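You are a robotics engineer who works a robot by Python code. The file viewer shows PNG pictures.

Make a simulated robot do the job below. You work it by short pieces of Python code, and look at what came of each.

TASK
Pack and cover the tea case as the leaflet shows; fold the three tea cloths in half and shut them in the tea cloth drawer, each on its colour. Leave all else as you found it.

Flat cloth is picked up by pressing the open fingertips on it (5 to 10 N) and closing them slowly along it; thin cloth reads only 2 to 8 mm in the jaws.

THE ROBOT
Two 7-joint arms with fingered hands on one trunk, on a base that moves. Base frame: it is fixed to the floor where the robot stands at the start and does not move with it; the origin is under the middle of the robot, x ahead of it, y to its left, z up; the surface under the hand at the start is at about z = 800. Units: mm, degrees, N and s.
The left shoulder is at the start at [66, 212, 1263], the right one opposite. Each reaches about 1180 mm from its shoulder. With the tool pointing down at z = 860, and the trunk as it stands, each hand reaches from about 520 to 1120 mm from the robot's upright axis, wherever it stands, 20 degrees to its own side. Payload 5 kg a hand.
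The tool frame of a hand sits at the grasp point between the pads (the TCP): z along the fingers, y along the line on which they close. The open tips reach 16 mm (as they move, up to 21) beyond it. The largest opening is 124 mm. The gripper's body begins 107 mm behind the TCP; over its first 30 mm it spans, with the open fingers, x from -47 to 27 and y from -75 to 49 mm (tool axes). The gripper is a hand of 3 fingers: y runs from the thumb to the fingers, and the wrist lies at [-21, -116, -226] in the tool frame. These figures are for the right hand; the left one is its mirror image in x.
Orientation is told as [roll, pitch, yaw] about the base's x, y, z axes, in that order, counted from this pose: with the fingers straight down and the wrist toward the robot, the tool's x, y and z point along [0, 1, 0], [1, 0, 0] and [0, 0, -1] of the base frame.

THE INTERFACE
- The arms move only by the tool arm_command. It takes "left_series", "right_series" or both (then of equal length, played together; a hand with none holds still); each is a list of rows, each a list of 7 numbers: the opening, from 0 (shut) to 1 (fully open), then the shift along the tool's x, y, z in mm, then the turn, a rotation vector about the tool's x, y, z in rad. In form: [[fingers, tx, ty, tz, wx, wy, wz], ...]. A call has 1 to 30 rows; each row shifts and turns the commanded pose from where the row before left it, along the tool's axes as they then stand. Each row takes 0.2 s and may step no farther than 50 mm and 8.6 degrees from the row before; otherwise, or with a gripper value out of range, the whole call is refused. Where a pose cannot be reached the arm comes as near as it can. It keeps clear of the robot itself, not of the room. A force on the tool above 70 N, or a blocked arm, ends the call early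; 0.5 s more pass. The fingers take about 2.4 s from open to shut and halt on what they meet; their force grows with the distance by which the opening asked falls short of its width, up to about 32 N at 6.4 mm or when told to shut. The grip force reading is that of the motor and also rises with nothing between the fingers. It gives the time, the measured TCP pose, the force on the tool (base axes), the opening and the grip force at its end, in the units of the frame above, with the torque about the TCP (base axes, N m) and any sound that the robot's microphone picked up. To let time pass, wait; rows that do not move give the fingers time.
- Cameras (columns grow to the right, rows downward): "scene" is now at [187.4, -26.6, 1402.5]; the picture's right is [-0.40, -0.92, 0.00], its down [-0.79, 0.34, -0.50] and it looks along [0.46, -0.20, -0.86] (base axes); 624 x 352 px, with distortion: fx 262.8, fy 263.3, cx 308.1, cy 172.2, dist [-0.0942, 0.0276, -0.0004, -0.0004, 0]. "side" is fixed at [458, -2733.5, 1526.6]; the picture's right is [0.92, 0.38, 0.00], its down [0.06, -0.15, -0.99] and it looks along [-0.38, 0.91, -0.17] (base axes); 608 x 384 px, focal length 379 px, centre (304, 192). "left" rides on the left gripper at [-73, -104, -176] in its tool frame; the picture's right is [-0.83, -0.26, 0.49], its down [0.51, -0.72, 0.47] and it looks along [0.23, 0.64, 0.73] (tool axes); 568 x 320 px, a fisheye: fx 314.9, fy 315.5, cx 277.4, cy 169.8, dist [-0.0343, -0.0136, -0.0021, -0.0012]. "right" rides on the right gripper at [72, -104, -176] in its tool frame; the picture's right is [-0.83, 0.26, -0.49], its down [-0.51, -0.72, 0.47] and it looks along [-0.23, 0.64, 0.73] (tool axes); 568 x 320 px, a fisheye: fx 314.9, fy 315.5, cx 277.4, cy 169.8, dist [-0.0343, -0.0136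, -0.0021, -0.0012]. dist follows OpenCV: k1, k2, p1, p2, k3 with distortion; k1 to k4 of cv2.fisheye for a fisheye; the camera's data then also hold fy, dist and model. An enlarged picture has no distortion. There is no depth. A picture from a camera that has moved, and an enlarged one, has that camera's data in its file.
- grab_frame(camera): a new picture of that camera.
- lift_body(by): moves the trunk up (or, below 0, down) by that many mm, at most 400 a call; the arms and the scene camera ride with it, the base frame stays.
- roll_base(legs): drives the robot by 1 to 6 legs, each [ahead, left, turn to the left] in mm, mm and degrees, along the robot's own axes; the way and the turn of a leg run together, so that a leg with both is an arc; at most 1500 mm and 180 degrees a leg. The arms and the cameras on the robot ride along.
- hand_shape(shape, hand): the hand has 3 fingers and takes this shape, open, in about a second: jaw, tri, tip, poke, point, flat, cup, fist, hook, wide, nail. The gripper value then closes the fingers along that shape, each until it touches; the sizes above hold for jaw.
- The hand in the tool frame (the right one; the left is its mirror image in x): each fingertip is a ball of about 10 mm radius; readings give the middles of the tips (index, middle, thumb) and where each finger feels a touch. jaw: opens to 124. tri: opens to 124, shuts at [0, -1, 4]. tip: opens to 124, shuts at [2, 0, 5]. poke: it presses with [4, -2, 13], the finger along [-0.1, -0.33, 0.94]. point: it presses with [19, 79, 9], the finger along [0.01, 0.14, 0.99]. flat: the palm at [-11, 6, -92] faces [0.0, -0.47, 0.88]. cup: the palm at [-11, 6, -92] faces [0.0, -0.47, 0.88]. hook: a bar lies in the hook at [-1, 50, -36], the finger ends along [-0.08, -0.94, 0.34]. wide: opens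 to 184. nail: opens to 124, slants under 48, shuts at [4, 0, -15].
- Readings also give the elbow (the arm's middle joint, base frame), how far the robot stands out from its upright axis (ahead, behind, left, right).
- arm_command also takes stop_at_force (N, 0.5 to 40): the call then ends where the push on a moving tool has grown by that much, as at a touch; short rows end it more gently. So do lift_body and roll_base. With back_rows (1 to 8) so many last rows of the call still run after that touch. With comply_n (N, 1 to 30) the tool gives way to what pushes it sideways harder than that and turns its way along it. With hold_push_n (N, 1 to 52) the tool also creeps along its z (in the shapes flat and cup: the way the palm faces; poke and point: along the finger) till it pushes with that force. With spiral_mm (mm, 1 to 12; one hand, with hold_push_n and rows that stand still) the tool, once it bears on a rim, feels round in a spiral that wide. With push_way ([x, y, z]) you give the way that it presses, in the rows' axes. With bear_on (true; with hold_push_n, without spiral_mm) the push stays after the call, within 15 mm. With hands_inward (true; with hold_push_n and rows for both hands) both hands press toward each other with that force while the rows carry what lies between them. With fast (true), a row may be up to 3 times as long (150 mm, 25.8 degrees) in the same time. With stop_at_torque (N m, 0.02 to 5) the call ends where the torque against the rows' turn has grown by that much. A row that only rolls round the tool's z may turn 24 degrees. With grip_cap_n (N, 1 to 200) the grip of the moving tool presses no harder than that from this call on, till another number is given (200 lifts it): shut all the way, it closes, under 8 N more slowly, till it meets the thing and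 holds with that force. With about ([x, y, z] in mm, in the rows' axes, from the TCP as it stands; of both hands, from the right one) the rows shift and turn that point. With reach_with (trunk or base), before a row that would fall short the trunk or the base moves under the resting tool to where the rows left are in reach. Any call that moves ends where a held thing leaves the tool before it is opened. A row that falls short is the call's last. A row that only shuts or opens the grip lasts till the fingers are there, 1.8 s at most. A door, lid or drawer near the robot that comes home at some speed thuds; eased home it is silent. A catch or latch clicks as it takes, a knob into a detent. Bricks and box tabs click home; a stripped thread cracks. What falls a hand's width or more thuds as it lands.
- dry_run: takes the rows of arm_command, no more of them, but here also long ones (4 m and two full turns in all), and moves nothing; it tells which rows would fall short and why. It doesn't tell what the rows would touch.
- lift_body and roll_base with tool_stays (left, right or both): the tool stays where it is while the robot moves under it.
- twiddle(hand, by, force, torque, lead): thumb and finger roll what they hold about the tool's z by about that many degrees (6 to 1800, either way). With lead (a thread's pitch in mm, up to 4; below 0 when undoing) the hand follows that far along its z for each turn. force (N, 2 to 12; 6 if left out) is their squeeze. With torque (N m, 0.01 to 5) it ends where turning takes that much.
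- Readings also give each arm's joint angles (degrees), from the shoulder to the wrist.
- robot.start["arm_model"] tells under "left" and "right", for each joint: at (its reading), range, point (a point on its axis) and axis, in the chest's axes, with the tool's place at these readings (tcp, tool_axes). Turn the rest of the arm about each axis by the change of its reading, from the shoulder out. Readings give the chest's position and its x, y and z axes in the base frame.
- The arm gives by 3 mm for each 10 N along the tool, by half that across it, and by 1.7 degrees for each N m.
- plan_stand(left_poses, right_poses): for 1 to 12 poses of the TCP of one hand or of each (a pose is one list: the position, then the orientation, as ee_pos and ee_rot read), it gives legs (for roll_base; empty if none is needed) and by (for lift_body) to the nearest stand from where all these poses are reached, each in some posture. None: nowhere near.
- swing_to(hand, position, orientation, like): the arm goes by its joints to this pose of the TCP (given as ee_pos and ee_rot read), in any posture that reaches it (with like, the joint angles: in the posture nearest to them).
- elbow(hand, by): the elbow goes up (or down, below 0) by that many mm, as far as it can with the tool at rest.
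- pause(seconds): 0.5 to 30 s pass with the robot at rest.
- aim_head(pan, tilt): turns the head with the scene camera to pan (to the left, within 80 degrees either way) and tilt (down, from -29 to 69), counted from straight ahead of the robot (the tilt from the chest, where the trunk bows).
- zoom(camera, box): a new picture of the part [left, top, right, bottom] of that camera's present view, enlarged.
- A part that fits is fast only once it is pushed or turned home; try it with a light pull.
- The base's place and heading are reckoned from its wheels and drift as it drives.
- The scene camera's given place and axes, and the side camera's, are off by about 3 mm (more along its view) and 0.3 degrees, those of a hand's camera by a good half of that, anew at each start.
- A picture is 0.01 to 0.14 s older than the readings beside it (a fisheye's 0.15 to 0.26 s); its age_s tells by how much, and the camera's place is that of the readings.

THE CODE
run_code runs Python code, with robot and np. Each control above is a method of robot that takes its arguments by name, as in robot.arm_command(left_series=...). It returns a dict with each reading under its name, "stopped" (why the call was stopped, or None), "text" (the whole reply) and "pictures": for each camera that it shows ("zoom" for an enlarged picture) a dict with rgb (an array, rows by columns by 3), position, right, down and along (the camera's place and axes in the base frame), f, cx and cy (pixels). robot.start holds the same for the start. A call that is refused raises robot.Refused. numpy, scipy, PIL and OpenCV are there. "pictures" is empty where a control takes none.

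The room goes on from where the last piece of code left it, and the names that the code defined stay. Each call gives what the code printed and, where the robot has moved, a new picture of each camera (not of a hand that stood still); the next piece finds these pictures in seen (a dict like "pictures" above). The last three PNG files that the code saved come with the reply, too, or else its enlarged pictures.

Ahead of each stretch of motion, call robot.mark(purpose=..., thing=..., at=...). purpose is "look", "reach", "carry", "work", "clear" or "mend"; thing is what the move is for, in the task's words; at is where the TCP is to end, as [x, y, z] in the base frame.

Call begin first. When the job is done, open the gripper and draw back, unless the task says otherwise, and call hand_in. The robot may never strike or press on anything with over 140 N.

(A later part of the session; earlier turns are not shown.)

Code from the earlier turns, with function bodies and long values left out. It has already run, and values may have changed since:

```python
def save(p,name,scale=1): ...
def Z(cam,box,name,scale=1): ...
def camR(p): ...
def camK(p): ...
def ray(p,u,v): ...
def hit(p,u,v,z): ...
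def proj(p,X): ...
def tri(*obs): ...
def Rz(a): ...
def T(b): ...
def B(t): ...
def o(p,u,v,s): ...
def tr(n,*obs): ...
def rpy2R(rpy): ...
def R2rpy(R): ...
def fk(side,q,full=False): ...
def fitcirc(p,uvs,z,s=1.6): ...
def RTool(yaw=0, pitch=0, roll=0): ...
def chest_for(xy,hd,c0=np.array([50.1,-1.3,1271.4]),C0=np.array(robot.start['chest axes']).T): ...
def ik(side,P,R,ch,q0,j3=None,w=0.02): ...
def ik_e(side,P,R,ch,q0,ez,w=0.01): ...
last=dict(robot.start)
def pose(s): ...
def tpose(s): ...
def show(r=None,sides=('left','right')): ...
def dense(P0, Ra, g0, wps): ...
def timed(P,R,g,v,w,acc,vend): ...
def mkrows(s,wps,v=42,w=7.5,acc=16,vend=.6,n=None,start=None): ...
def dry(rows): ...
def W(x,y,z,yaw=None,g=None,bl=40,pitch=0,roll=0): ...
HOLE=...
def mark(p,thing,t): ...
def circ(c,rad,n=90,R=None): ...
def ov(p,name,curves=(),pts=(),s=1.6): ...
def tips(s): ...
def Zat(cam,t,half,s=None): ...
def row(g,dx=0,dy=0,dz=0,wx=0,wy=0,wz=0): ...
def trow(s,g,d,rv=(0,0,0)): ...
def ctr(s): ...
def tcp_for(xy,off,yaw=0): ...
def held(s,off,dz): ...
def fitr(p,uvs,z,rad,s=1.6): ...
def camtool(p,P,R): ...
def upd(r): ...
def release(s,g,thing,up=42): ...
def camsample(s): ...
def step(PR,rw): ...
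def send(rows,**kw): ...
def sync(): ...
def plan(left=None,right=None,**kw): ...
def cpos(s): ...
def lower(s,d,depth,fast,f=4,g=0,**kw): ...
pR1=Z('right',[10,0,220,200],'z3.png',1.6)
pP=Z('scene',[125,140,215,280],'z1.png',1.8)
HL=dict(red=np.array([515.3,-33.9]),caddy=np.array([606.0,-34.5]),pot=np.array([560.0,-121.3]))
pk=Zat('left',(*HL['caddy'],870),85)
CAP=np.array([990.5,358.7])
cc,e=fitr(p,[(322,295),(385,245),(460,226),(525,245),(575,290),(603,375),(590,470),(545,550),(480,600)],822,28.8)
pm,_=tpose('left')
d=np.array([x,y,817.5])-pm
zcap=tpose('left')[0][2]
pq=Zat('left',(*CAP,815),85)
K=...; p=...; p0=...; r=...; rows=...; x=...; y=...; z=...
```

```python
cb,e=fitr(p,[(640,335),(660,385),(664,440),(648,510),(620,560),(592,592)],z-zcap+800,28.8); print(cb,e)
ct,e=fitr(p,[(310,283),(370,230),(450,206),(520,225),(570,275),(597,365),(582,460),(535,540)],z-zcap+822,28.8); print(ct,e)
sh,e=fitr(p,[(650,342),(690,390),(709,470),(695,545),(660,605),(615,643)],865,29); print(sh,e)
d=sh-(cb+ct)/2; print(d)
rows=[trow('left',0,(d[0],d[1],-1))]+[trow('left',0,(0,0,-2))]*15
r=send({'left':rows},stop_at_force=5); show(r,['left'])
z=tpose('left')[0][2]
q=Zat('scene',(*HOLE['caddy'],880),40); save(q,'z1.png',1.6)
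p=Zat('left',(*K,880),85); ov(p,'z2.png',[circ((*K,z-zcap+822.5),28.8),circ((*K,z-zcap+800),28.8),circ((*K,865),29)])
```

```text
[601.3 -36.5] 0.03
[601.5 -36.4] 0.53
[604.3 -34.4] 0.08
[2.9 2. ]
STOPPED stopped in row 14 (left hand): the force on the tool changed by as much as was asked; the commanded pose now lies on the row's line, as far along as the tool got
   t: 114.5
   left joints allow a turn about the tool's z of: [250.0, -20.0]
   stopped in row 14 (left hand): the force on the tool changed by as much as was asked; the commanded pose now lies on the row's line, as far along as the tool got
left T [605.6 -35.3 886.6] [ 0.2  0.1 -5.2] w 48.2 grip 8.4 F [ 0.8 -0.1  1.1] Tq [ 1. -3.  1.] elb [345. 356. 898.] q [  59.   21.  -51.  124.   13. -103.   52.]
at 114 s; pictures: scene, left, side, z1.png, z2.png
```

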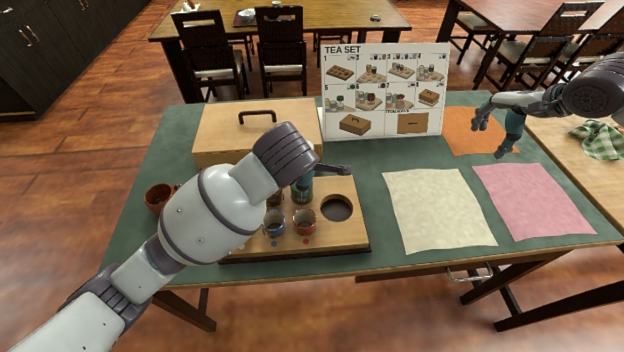

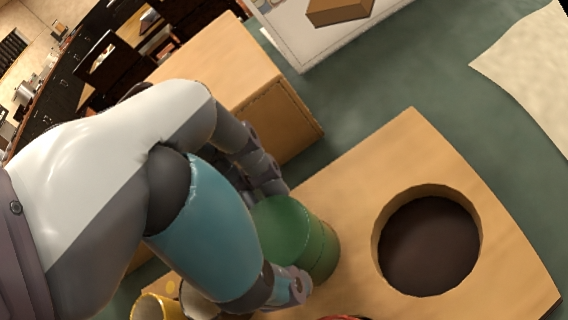

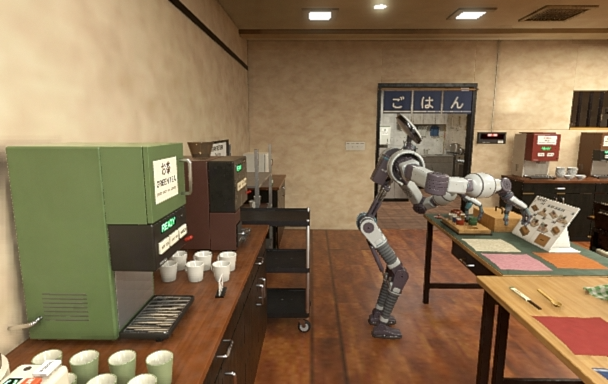

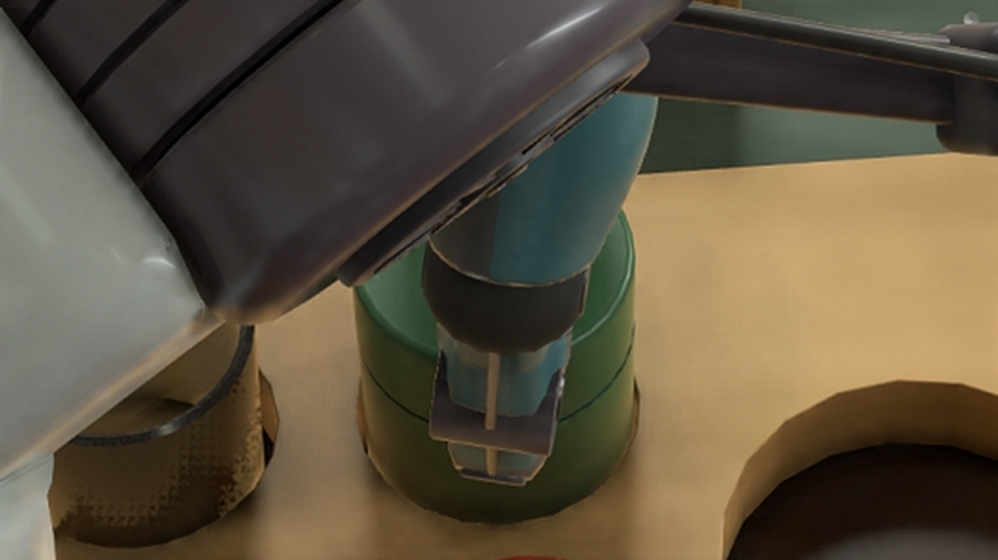

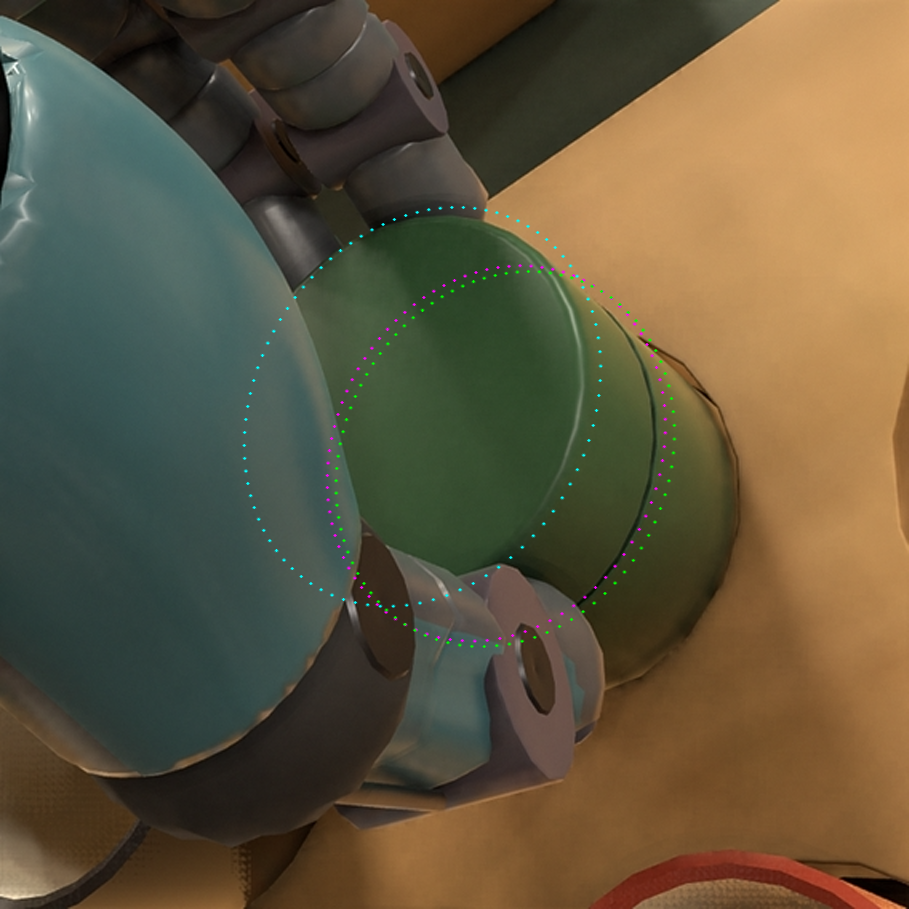

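```python
mark('work','caddy cap',(605,-35,884))
r=send({'left':[row(0)]*8},hold_push_n=16,grip_cap_n=22); show(r,['left'])
q=Zat('scene',(*HOLE['caddy'],880),40); save(q,'z1.png',1.6)
p=Zat('left',(*K,880),85); save(p,'z2.png',1.6)
```

```text
t: 116.3
   left joints allow a turn about the tool's z of: [250.0, -20.0]
   heard: snap
left T [605.8 -34.5 884.5] [ 0.1 -0.3 -5.1] w 46.7 grip 22.3 F [-0.8  0.8 15.2] Tq [-0.  5. -1.] elb [343. 357. 896.] q [  59.   21.  -51.  123.   12. -102.   52.]
at 116 s; pictures: scene, side, z1.png, z2.png
```

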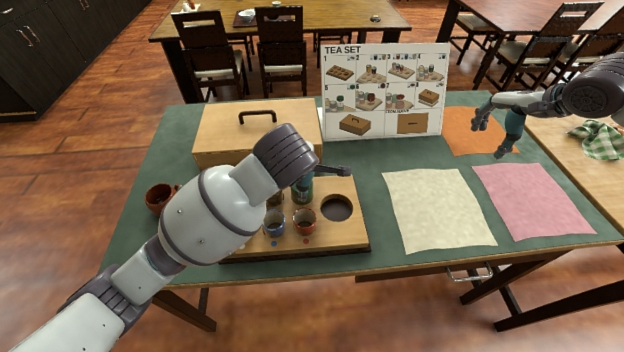

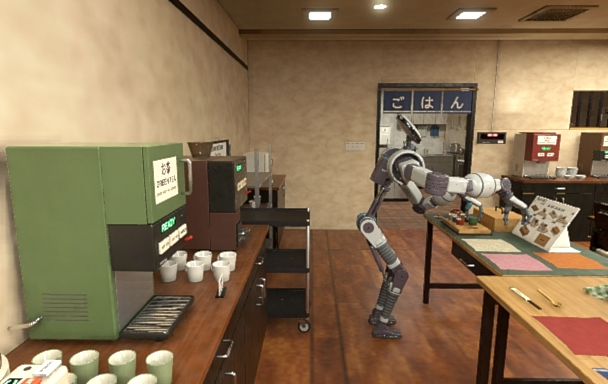

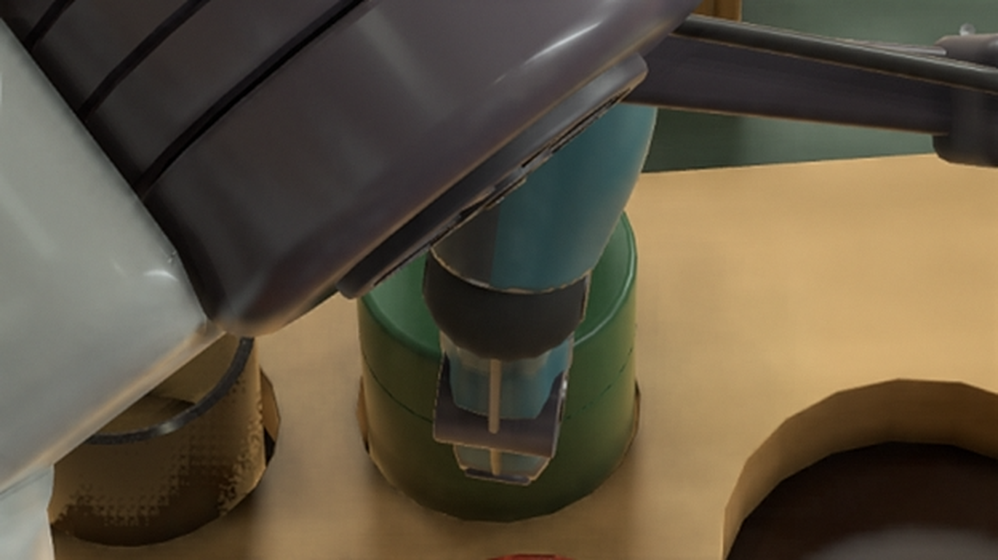

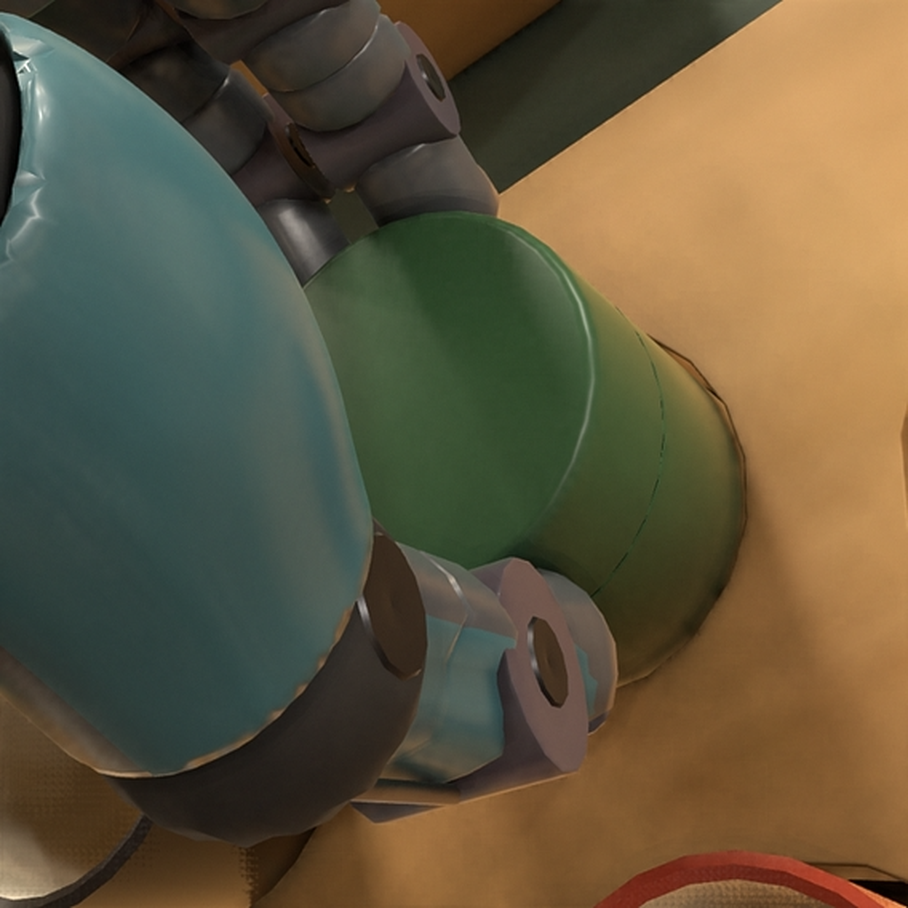

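```python
r=send({'left':[trow('left',0,(0,0,4)),trow('left',0,(0,0,4)),trow('left',0,(0,0,3))]},grip_cap_n=10); show(r,['left'])
q=Zat('scene',(*HOLE['caddy'],880),40); save(q,'z1.png',1.6)
```

```text
t: 117.4
   left joints allow a turn about the tool's z of: [250.0, -20.0]
left T [606.6 -34.2 886.2] [ 0.2 -0.1 -5.1] w 46.6 grip 10.7 F [-0.6 -0.1 -1.9] Tq [ 0.  1. -2.] elb [341. 352. 897.] q [  59.   21.  -51.  124.   13. -103.   52.]
at 117 s; pictures: scene, side, z1.png
```

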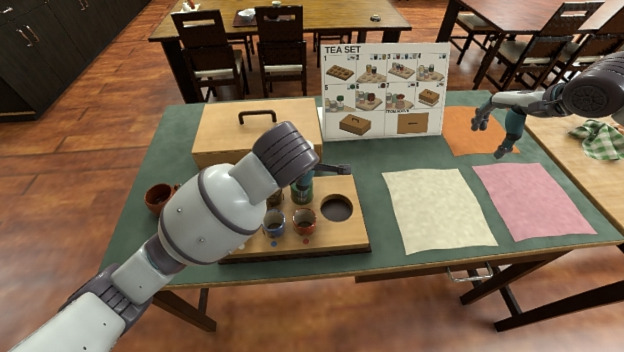

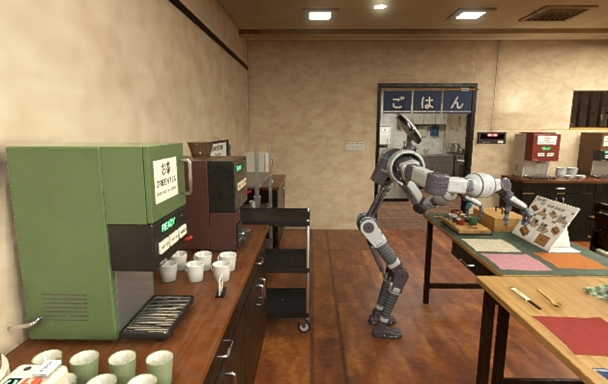

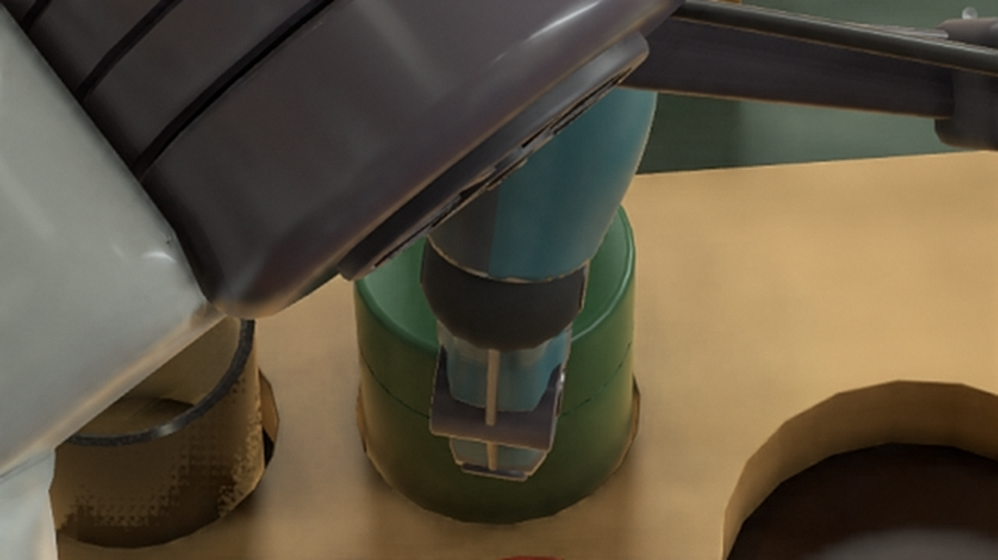

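```python
r=send({'left':[trow('left',0,(-0.7,0,-2.8)),row(0.56)]}); show(r,['left']); print(r.get('left_touch')); sync()
for z in (858,862,866): print(z,'pot',fitcirc(pP,[(451,262),(480,212),(540,191),(572,203),(582,228),(555,272),(500,289)],z,1.8))
print('base',fitcirc(pP,[(495,331),(530,340),(575,332),(608,300)],800,1.8))
tr('spout',o(pP,603,199,1.8),o(pR1,877,405,1.6))
tr('knob top',o(pP,520,491,1.8),o(pR1,455,572,1.6))
for z in (804,808,812): print(z,'lid',fitcirc(pP,[(461,530),(490,471),(545,442),(607,495),(575,552),(510,575)],z,1.8))
print('knob',fitcirc(pR1,[(423,570),(455,550),(489,574),(457,593)],830))
```

```text
t: 119.2
   left joints allow a turn about the tool's z of: [250.0, -20.0]
left T [605.8 -34.1 884.9] [ 0.2 -0.1 -5.1] w 68.9 grip 0.1 F [ 0.  -0.5 -0.3] Tq [ 2. -4. -1.] elb [342. 355. 898.] q [  59.   21.  -51.  124.   12. -103.   52.]
None
858 pot [630.4 349.2  36.9]
862 pot [627.4 346.7  36.6]
866 pot [624.3 344.1  36.3]
base [634.2 353.4  40.2]
spout T [658.1 305.5 856.5] [0.4, 0.4]
knob top T [483.5 322.5 826.1] [0.1, 0.1]
804 lid [484.3 323.6  38.9]
808 lid [482.5 321.5  38.7]
812 lid [480.6 319.3  38.4]
knob [482.6 319.9   8. ]
at 119 s; pictures: scene, left, side
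```

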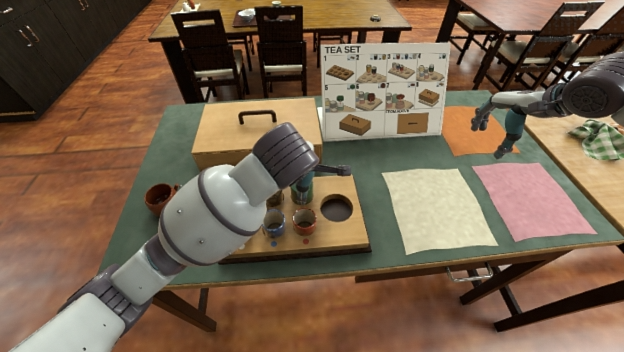

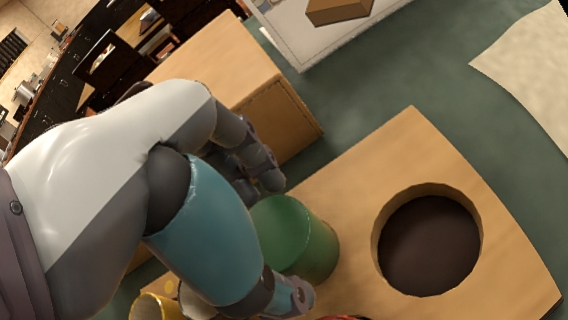

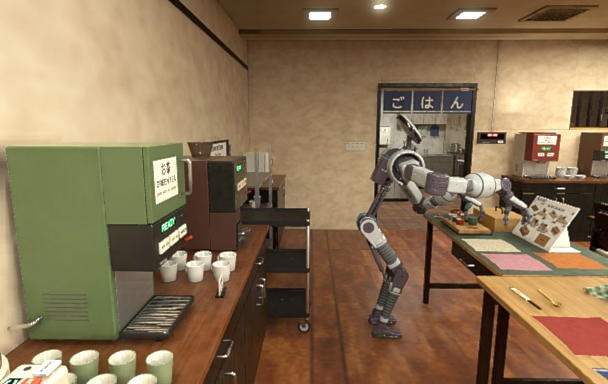

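```python
P,R=pose('right')
q=Zat('side',T(P)+[0,0,40],42)
cur=[[P+R@np.array([0,y,z]) for z in np.arange(-120,21,5)] for y in (-80,-60,-40,40,60,80)]+[[P+R@np.array([0,y,z]) for y in np.arange(-100,101,5)] for z in (0,-40,-80)]
ov(q,'z1.png',cur,tips('right'),s=1.8)
print(last['right_width'])
```

```text
80.6
at 119 s; pictures: z1.png
```

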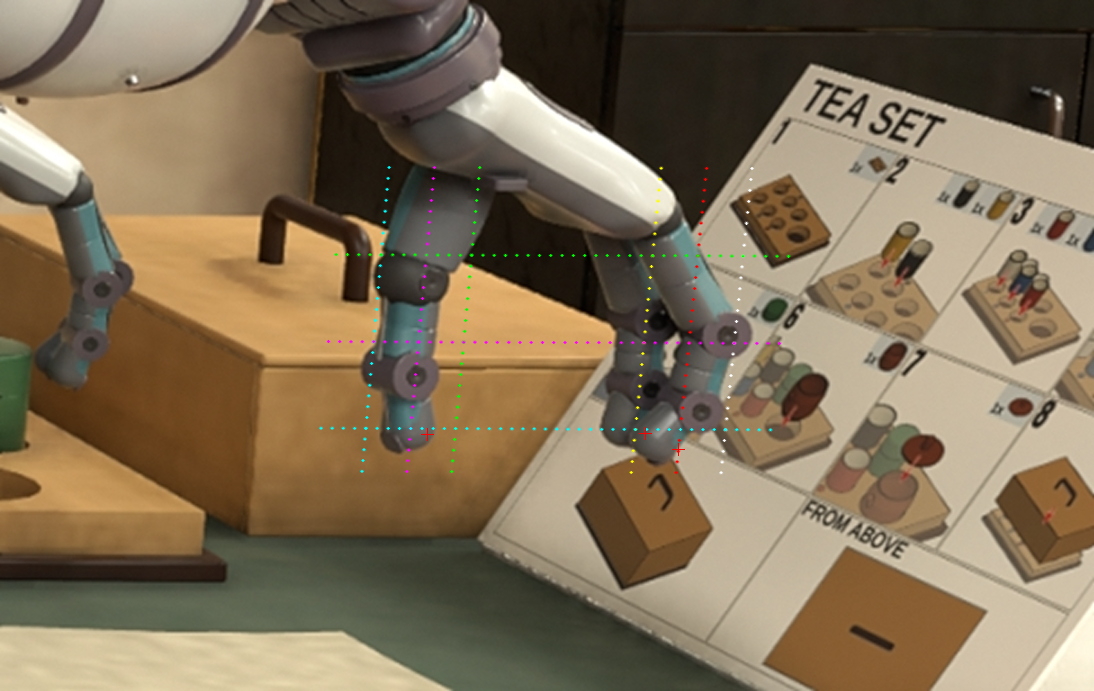

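```python
POT=np.array([628.5,347.5])
p0=cpos('left'); x,y=tcp_for(POT,(3.0,0),35)
rows=plan(left=[W(p0[0],p0[1],940,-5,0.56,25),W(630,200,950,15,0.75,80),W(x,y,925,35,0.86,30),W(x,y,848,35,0.86)])
dry(rows)
mark('reach','teapot',(x,y,848))
r=send(rows); show(r,['left']); camsample('left')
p=Zat('left',(*POT,845),110)
ov(p,'z1.png',[circ((*POT,860.5),36.6),circ((*POT,830),41.5)],tips('left'))
```

```text
{'left': 15} every row is in reach
left fingertips at the last pose, as now bent (base frame): [[496.0, 580.0, 842.0], [475.0, 594.0, 842.0], [438.0, 510.0, 843.0]]
   t: 122.6
   left joints allow a turn about the tool's z of: [250.0, -20.0]
left T [629.6 345.1 846.5] [ 0.  -0.1 35. ] w 107.5 grip 0.0 F [ 0.4 -0.7  1.1] Tq [ 2. -1. -4.] elb [186. 547. 939.] q [ 38.  46. -20. 124.  16. -98.  66.]
at 123 s; pictures: scene, left, side, z1.png
```

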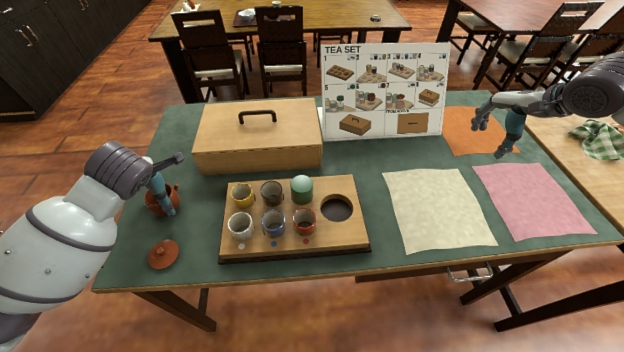

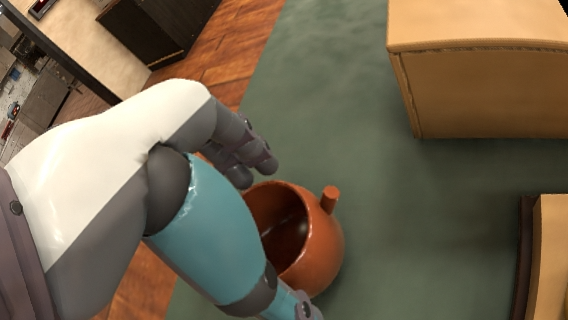

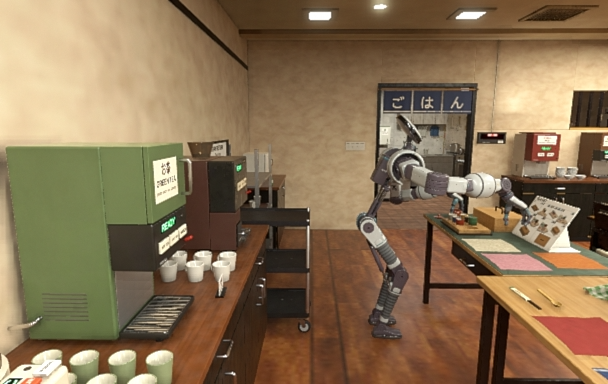

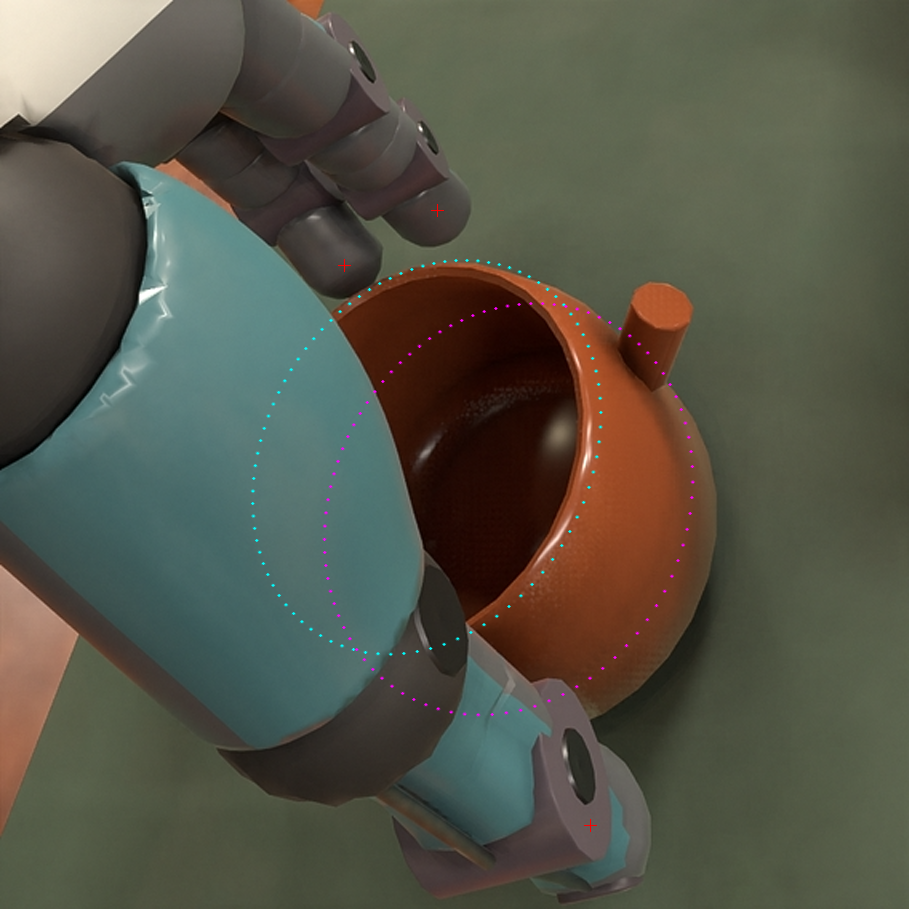

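```python
r=send({'left':[row(0),row(0)]},grip_cap_n=12); show(r,['left']); print(r['left_fingertips'],r.get('left_touch'))
zpot=tpose('left')[0][2]
pq=Zat('left',(*POT,845),110); ov(pq,'z2.png',[circ((*POT,860.5),36.6),circ((*POT,830),41.5)],tips('left'))
p0=cpos('left'); HP=np.array([559.2,-120.6]); x,y=tcp_for(HP,(2.0,-0.5),-90)
rows=plan(left=[W(p0[0],p0[1],950,28,0,45),W(x,y,962,-88,0,28),W(x,y,893,-90,0)])
dry(rows)
if r['left_grip_force']>8:
    mark('carry','teapot',(x,y,859))
    r=send(rows); show(r,['left']); camsample('left')
    z=tpose('left')[0][2]
    p=Zat('left',(*HP,870),110)
    ov(p,'z1.png',[circ((*HP,z-zpot+860.5),36.6),circ((*HP,838),43.5)],tips('left'))
    q=Zat('scene',(*HOLE['pot'],870),55)
    ov(q,'z3.png',[circ((*HOLE['pot'],z-zpot+860.5),36.6),circ((*HOLE['pot'],838),43.3)])
```

```text
t: 124.7
   left joints allow a turn about the tool's z of: [250.0, -20.0]
left T [629.7 345.  846.5] [-0.  -0.2 35. ] w 79.9 grip 2.3 F [ 0.1 -0.4 -0.1] Tq [-2. -2.  2.] elb [186. 547. 939.] q [ 38.  46. -20. 124.  16. -98.  66.]
[[-7.9, 44.3, 4.9], [15.6, 46.6, 3.8], [1.2, -54.1, 4.7]] [[-6.5, 37.3, 4.3], None, None]
{'left': 22} every row is in reach
left fingertips at the last pose, as now bent (base frame): [[572.0, 42.0, 888.0], [595.0, 49.0, 888.0], [544.0, 138.0, 889.0]]
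at 125 s; pictures: scene, left, side, z2.png
```

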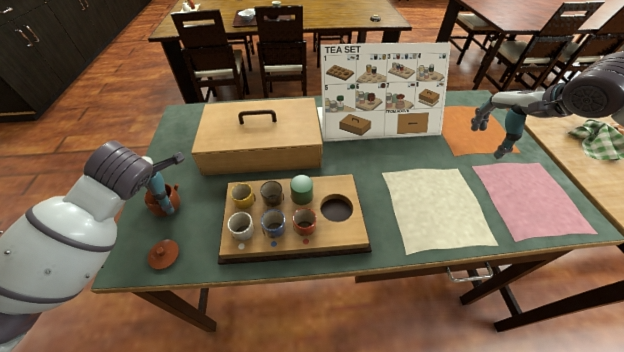

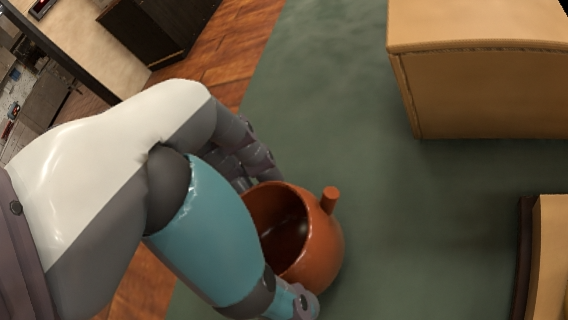

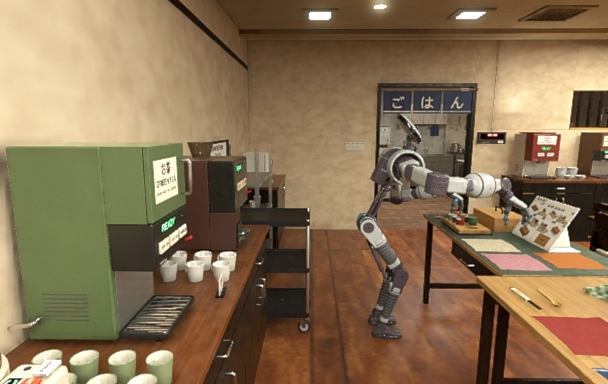

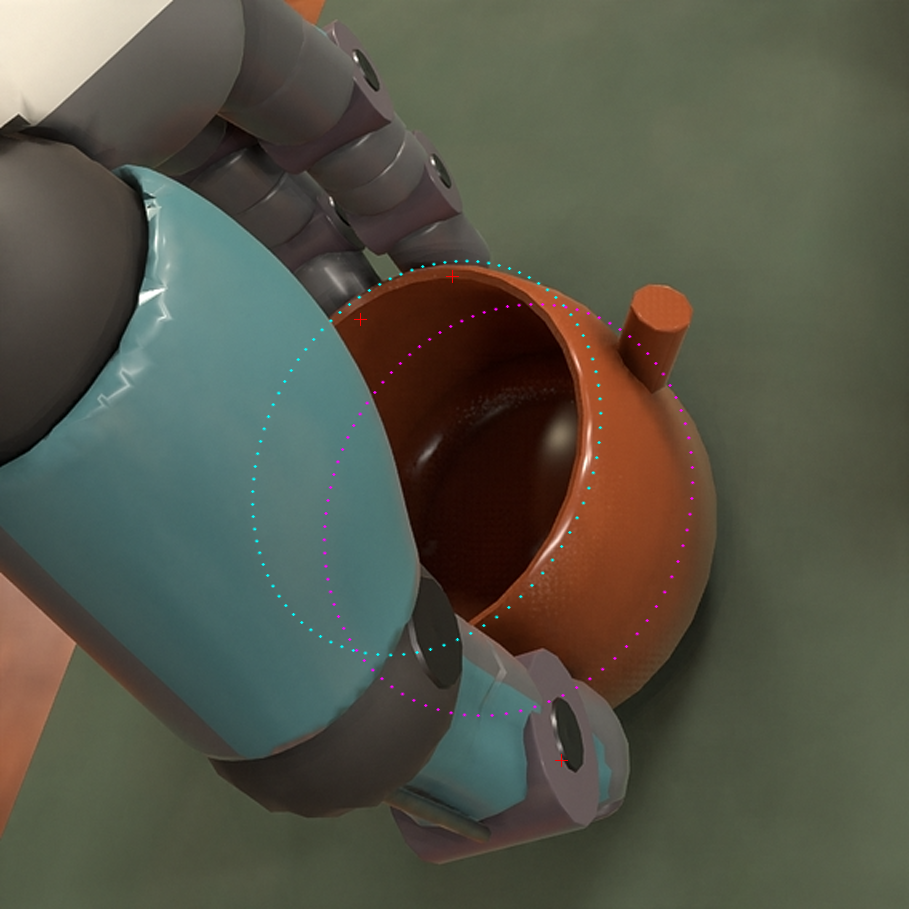

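```python
r=send({'left':[row(0)]*4},grip_cap_n=12); show(r,['left']); print(r['left_fingertips'],r.get('left_touch'))
if r['left_grip_force']>8:
    rows=plan(left=[W(p0[0],p0[1],950,28,0,45),W(x,y,962,-88,0,28),W(x,y,893,-90,0)])
    mark('carry','teapot',(x,y,859))
    r=send(rows); show(r,['left']); camsample('left')
    z=tpose('left')[0][2]
    p=Zat('left',(*HP,870),110)
    ov(p,'z1.png',[circ((*HP,z-zpot+860.5),36.6),circ((*HP,838),43.5)],tips('left'))
    q=Zat('scene',(*HOLE['pot'],870),55)
    ov(q,'z3.png',[circ((*HOLE['pot'],z-zpot+860.5),36.6),circ((*HOLE['pot'],838),43.3)])
```

```text
t: 125.7
   left joints allow a turn about the tool's z of: [250.0, -20.0]
left T [629.7 345.1 846.3] [-0.  -0.2 35. ] w 74.1 grip 11.9 F [0.9 0.3 0.6] Tq [ 4.  2. -3.] elb [186. 547. 939.] q [ 38.  46. -20. 124.  16. -98.  66.]
[[-8.8, 43.5, 5.2], [15.9, 43.7, 5.4], [-0.6, -51.3, 4.0]] [[-6.4, 35.8, 4.4], [14.6, 36.1, 5.0], [2.1, -44.3, 4.0]]
   t: 130.7
   left joints allow a turn about the tool's z of: [170.0, -130.0]
left T [ 555.7 -122.8  892.3] [ -0.3  -0.3 -89.9] w 74.1 grip 12.0 F [-0.1 -0.6 -2. ] Tq [-0. -1.  3.] elb [388. 354. 934.] q [ 66.  21. -51. 112.  64. -83. -21.]
at 131 s; pictures: scene, left, side, z1.png, z3.png
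```

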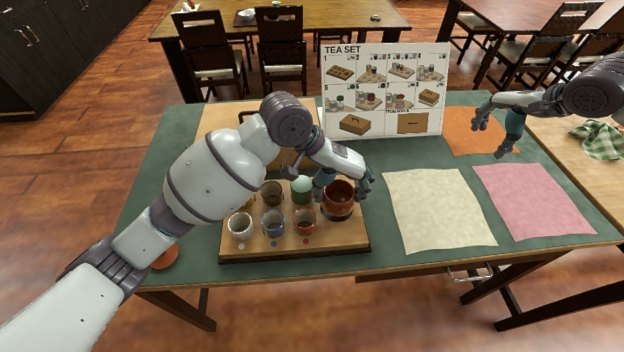

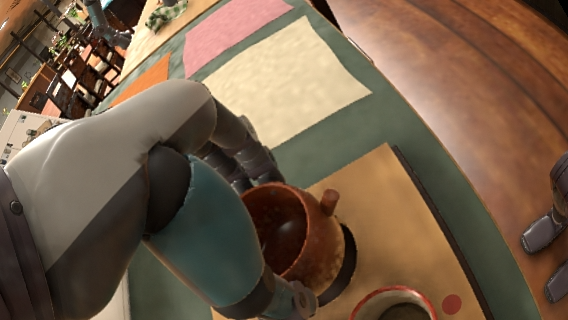

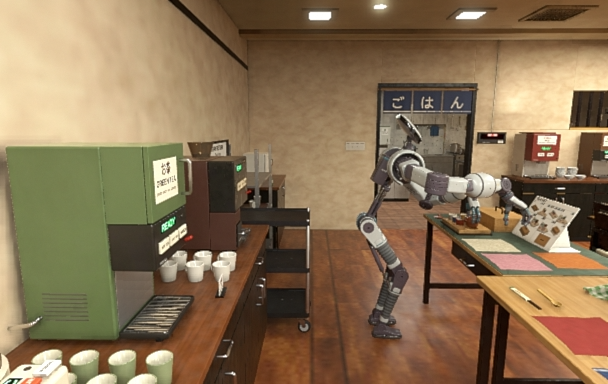

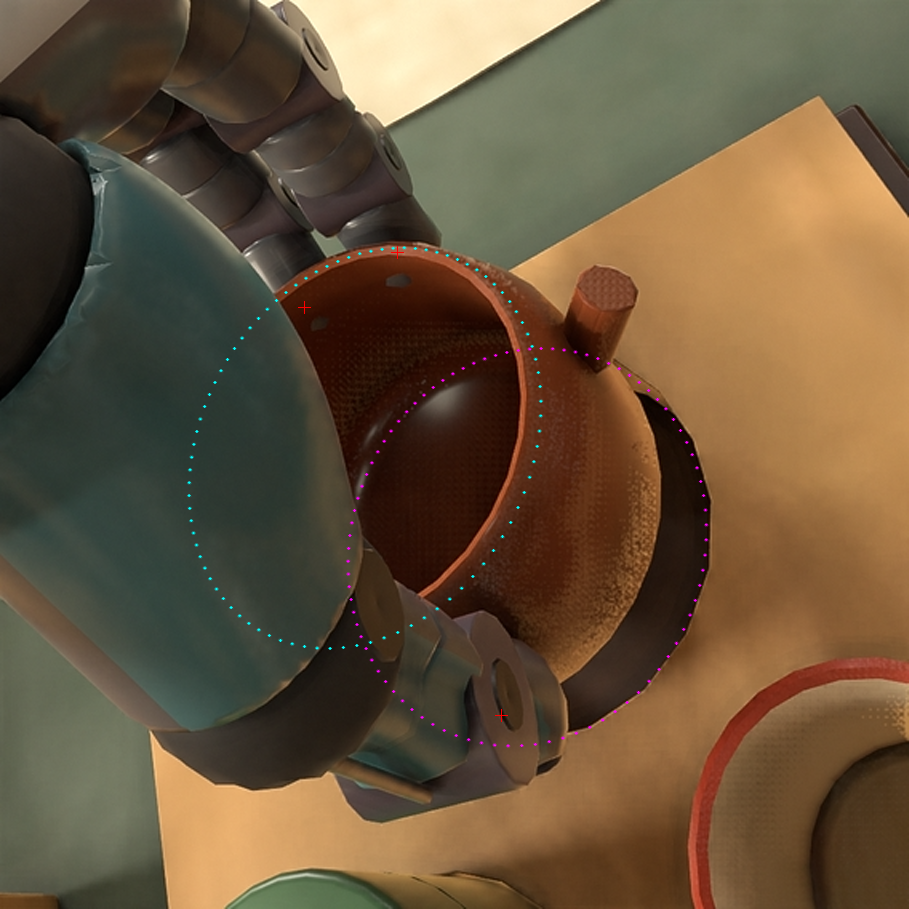

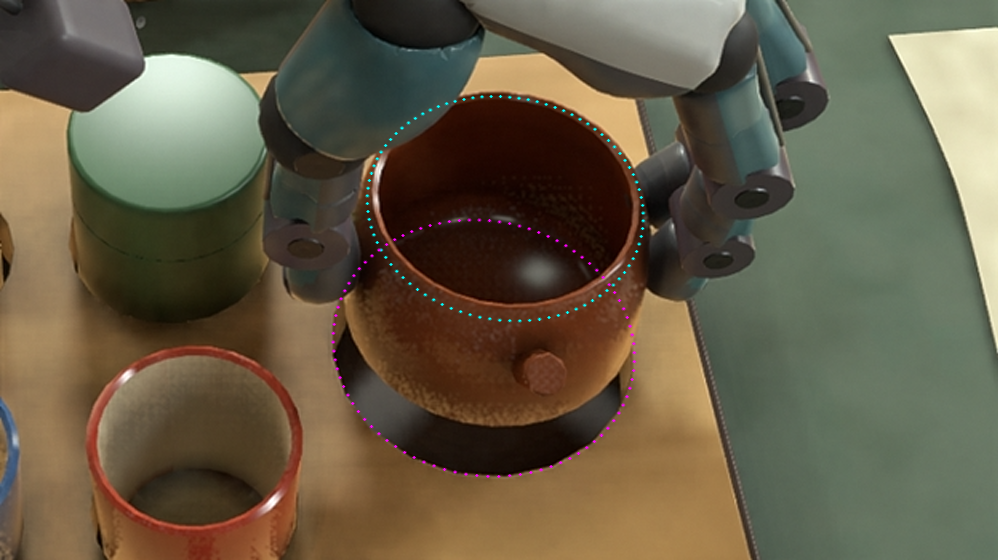

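```python
print(fitr(p,[(280,293),(335,256),(400,241),(465,258),(512,305),(531,400),(515,490),(475,560),(430,600)],z-zpot+860.5,36.2),fitr(p,[(615,360),(685,420),(711,500),(708,585),(682,652),(640,700),(580,730)],838,43.5))
r=lower('left',(-1.8,0.2),40,20,f=5); show(r,['left'])
q=Zat('scene',(*HOLE['pot'],860),55)
ov(q,'z3.png',[circ((*HOLE['pot'],872.5),36.6),circ((*HOLE['pot'],838),43.3)])
```

```text
(array([ 559.1, -122.2]), 0.77) (array([ 557.3, -120.1]), 0.57)
STOPPED stopped in row 13 (left hand): the force on the tool changed by as much as was asked; the commanded pose now lies on the row's line, as far along as the tool got
   t: 133.8
   left joints allow a turn about the tool's z of: [170.0, -140.0]
   stopped in row 13 (left hand): the force on the tool changed by as much as was asked; the commanded pose now lies on the row's line, as far along as the tool got
left T [ 554.  -121.6  858.7] [ -0.2  -0.3 -89.8] w 74.4 grip 12.1 F [-0.8 -0.  -0.3] Tq [1. 2. 0.] elb [376. 358. 922.] q [ 64.  21. -52. 111.  63. -80. -23.]
at 134 s; pictures: scene, left, side, z3.png
```

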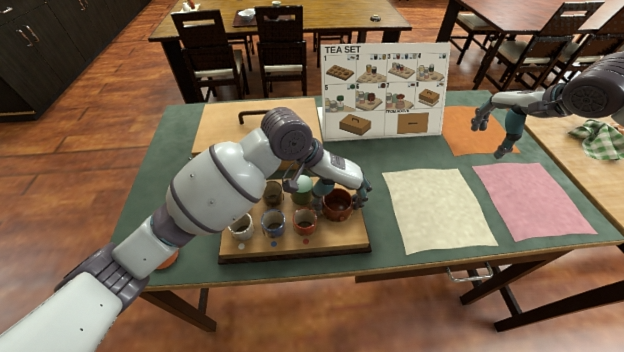

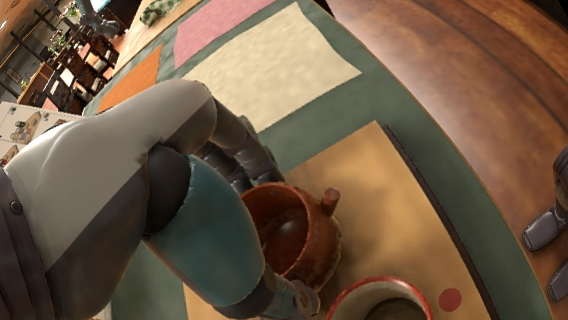

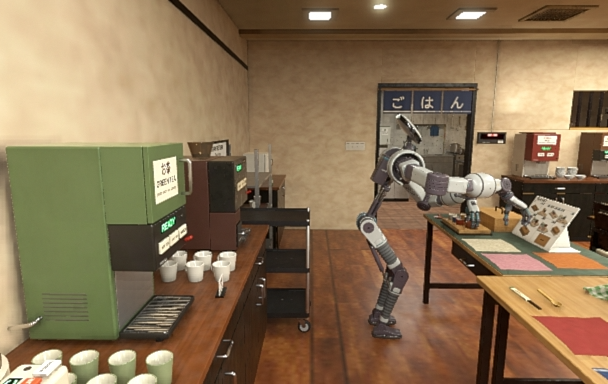

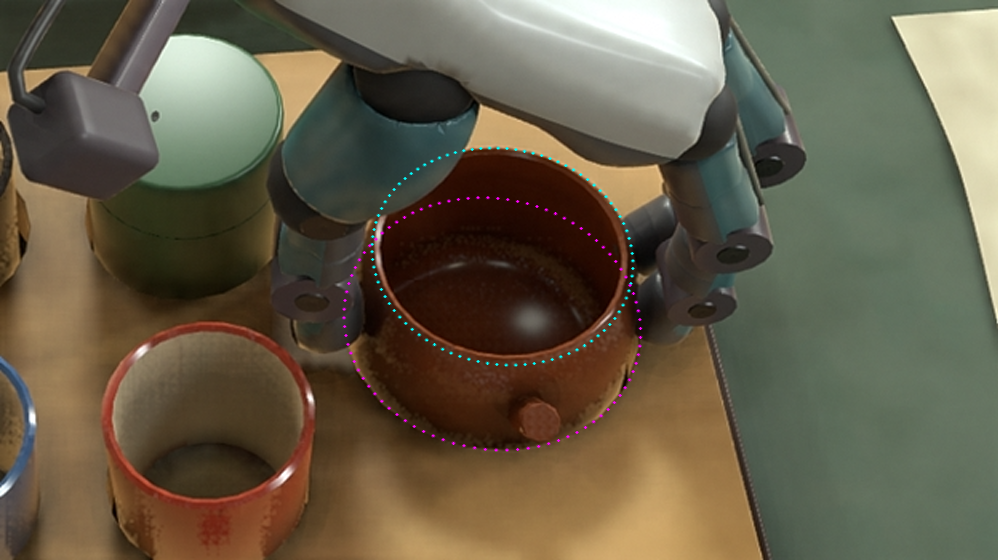

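```python
r=release('left',0.73,'teapot'); show(r,['left']); print(r.get('left_touch'))
LID=np.array([483.3,322.0])
p0=cpos('left'); x,y=tcp_for(LID,(3.5,0),-40)
rows=plan(left=[W(p0[0],p0[1],935,-90,0.73,25),W(510,150,935,-60,0.5,80),W(x,y,905,-40,0.34,35),W(x,y,832,-40,0.34)])
dry(rows)
mark('reach','teapot lid',(x,y,827))
r=send(rows); show(r,['left']); camsample('left')
p=Zat('left',(*LID,820),75)
ov(p,'z1.png',[circ((*LID,826),8),circ((*LID,811),8),circ((*LID,806),38.7)],tips('left'))
q=Zat('scene',(*HOLE['pot'],860),55)
ov(q,'z3.png',[circ((*HOLE['pot'],872.5),36.2),circ((*HOLE['pot'],838),43.3)])
```

```text
t: 135.4
   left joints allow a turn about the tool's z of: [170.0, -140.0]
left T [ 554.  -121.6  858.4] [ -0.2  -0.3 -89.8] w 92.8 grip 0.1 F [-0.3  0.6 -0.7] Tq [-2. -2. -4.] elb [376. 358. 922.] q [ 64.  21. -52. 111.  63. -80. -23.]
None
{'left': 17} every row is in reach
left fingertips at the last pose, as now bent (base frame): [[385.0, 446.0, 829.0], [393.0, 470.0, 829.0], [282.0, 491.0, 830.0]]
   t: 139.6
   left joints allow a turn about the tool's z of: [200.0, -90.0]
left T [483.1 319.3 835.5] [  0.2   0.1 -40.2] w 42.8 grip 0.0 F [ 0.5  0.  -0.5] Tq [ 1. -1. -6.] elb [  50.  669. 1118.] q [  3.  72.   0. 132.  63. -48.  -0.]
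at 140 s; pictures: scene, left, side, z1.png, z3.png
```

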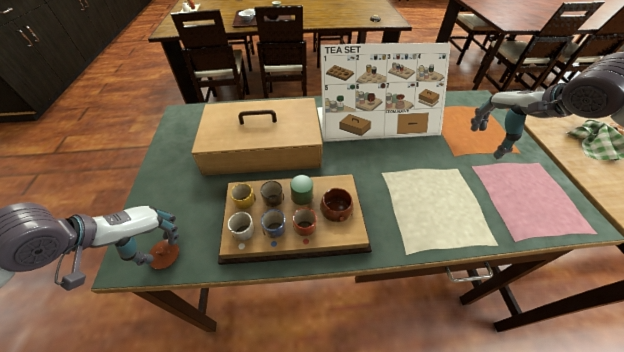

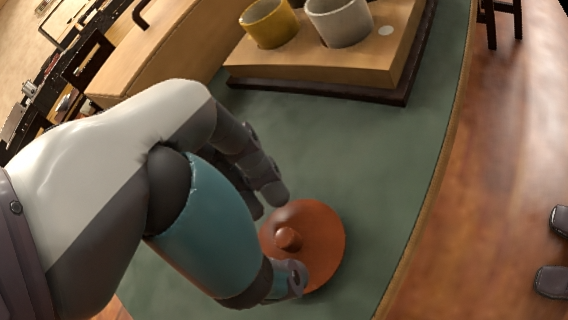

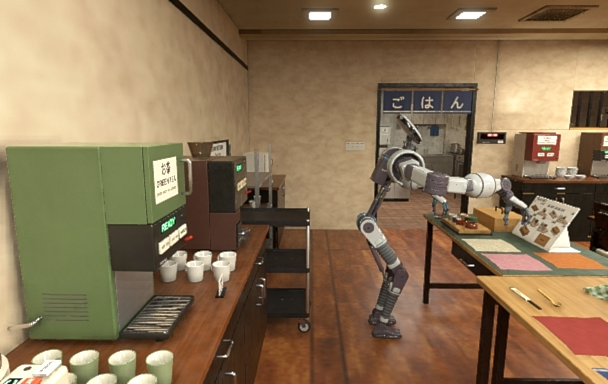

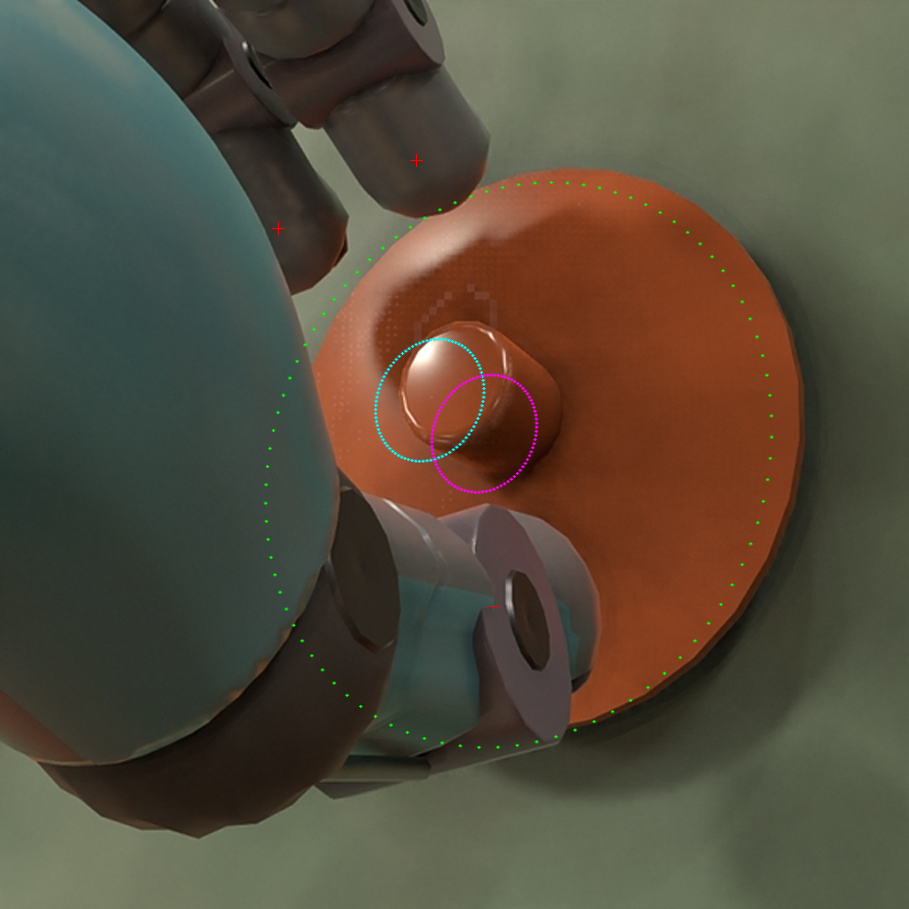

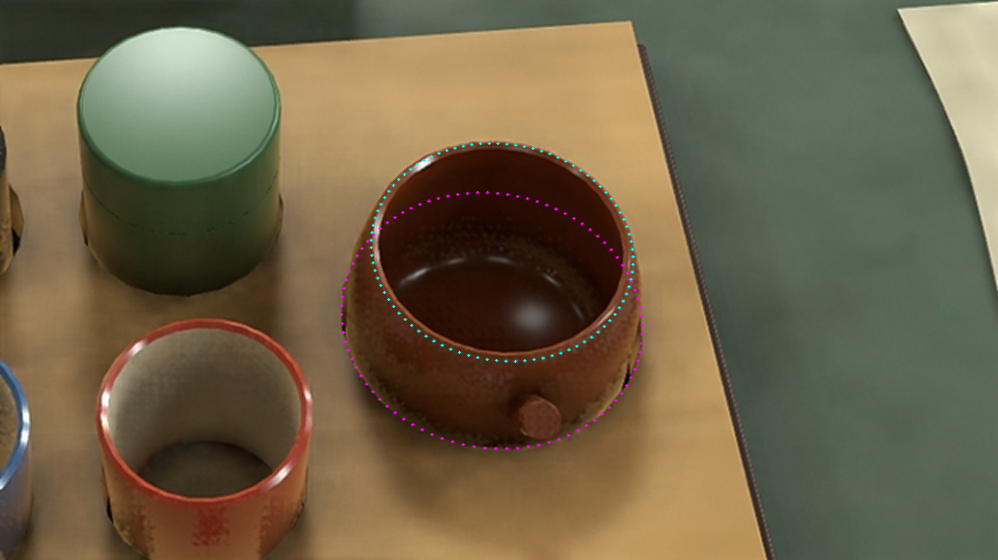

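```python
kn=fitcirc(p,[(399,392),(420,340),(465,321),(505,340),(513,375),(490,428),(448,445),(412,428)],826); print(kn)
for zz in (804,806,808): print(zz,fitcirc(p,[(315,370),(400,240),(490,180),(570,168),(700,210),(780,305),(803,410),(775,560),(690,672),(590,722)],zz))
pm,_=tpose('left'); x,y=tcp_for(kn[:2],(3.5,0.5),-40); d=np.array([x,y,826.5])-pm; print(d)
r=send({'left':[trow('left',0.32,(d[0],d[1],-2)),trow('left',0.3,(0,0,-3)),trow('left',0.28,(0,0,-2)),trow('left',0.27,(0,0,d[2]+7))]},stop_at_force=2.5); show(r,['left'])
r=send({'left':[row(0)]*3},grip_cap_n=8); show(r,['left']); print(r['left_fingertips'],r.get('left_touch'))
p=Zat('left',(*LID,820),75); save(p,'z1.png',1.6)
```

```text
[480.8 318.6   8.3]
804 [481.4 318.7  39.2]
806 [480.1 318.8  38.8]
808 [478.9 318.9  38.4]
[-4.9 -3.1 -9. ]
   t: 141.0
   left joints allow a turn about the tool's z of: [200.0, -90.0]
left T [479.7 317.  827. ] [  0.3   0.  -40.2] w 35.1 grip 12.0 F [-0.1 -1.3  2.2] Tq [-1. -3. -4.] elb [  46.  665. 1110.] q [  3.  72.  -0. 132.  61. -48.  -0.]
   t: 142.3
   left joints allow a turn about the tool's z of: [200.0, -90.0]
left T [479.5 317.  827.5] [  0.3  -0.2 -40.1] w 22.7 grip 7.8 F [-0.8  1.   3.2] Tq [-8. -2.  4.] elb [  47.  665. 1111.] q [  2.  72.  -0. 132.  61. -48.  -0.]
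[[-9.3, 17.3, 3.8], [15.1, 19.9, 3.6], [-0.6, -15.8, 1.9]] [[-3.6, 16.6, 14.4], [10.9, 16.2, 14.1], [1.4, -10.3, 3.6]]
at 142 s; pictures: scene, left, side, z1.png
```

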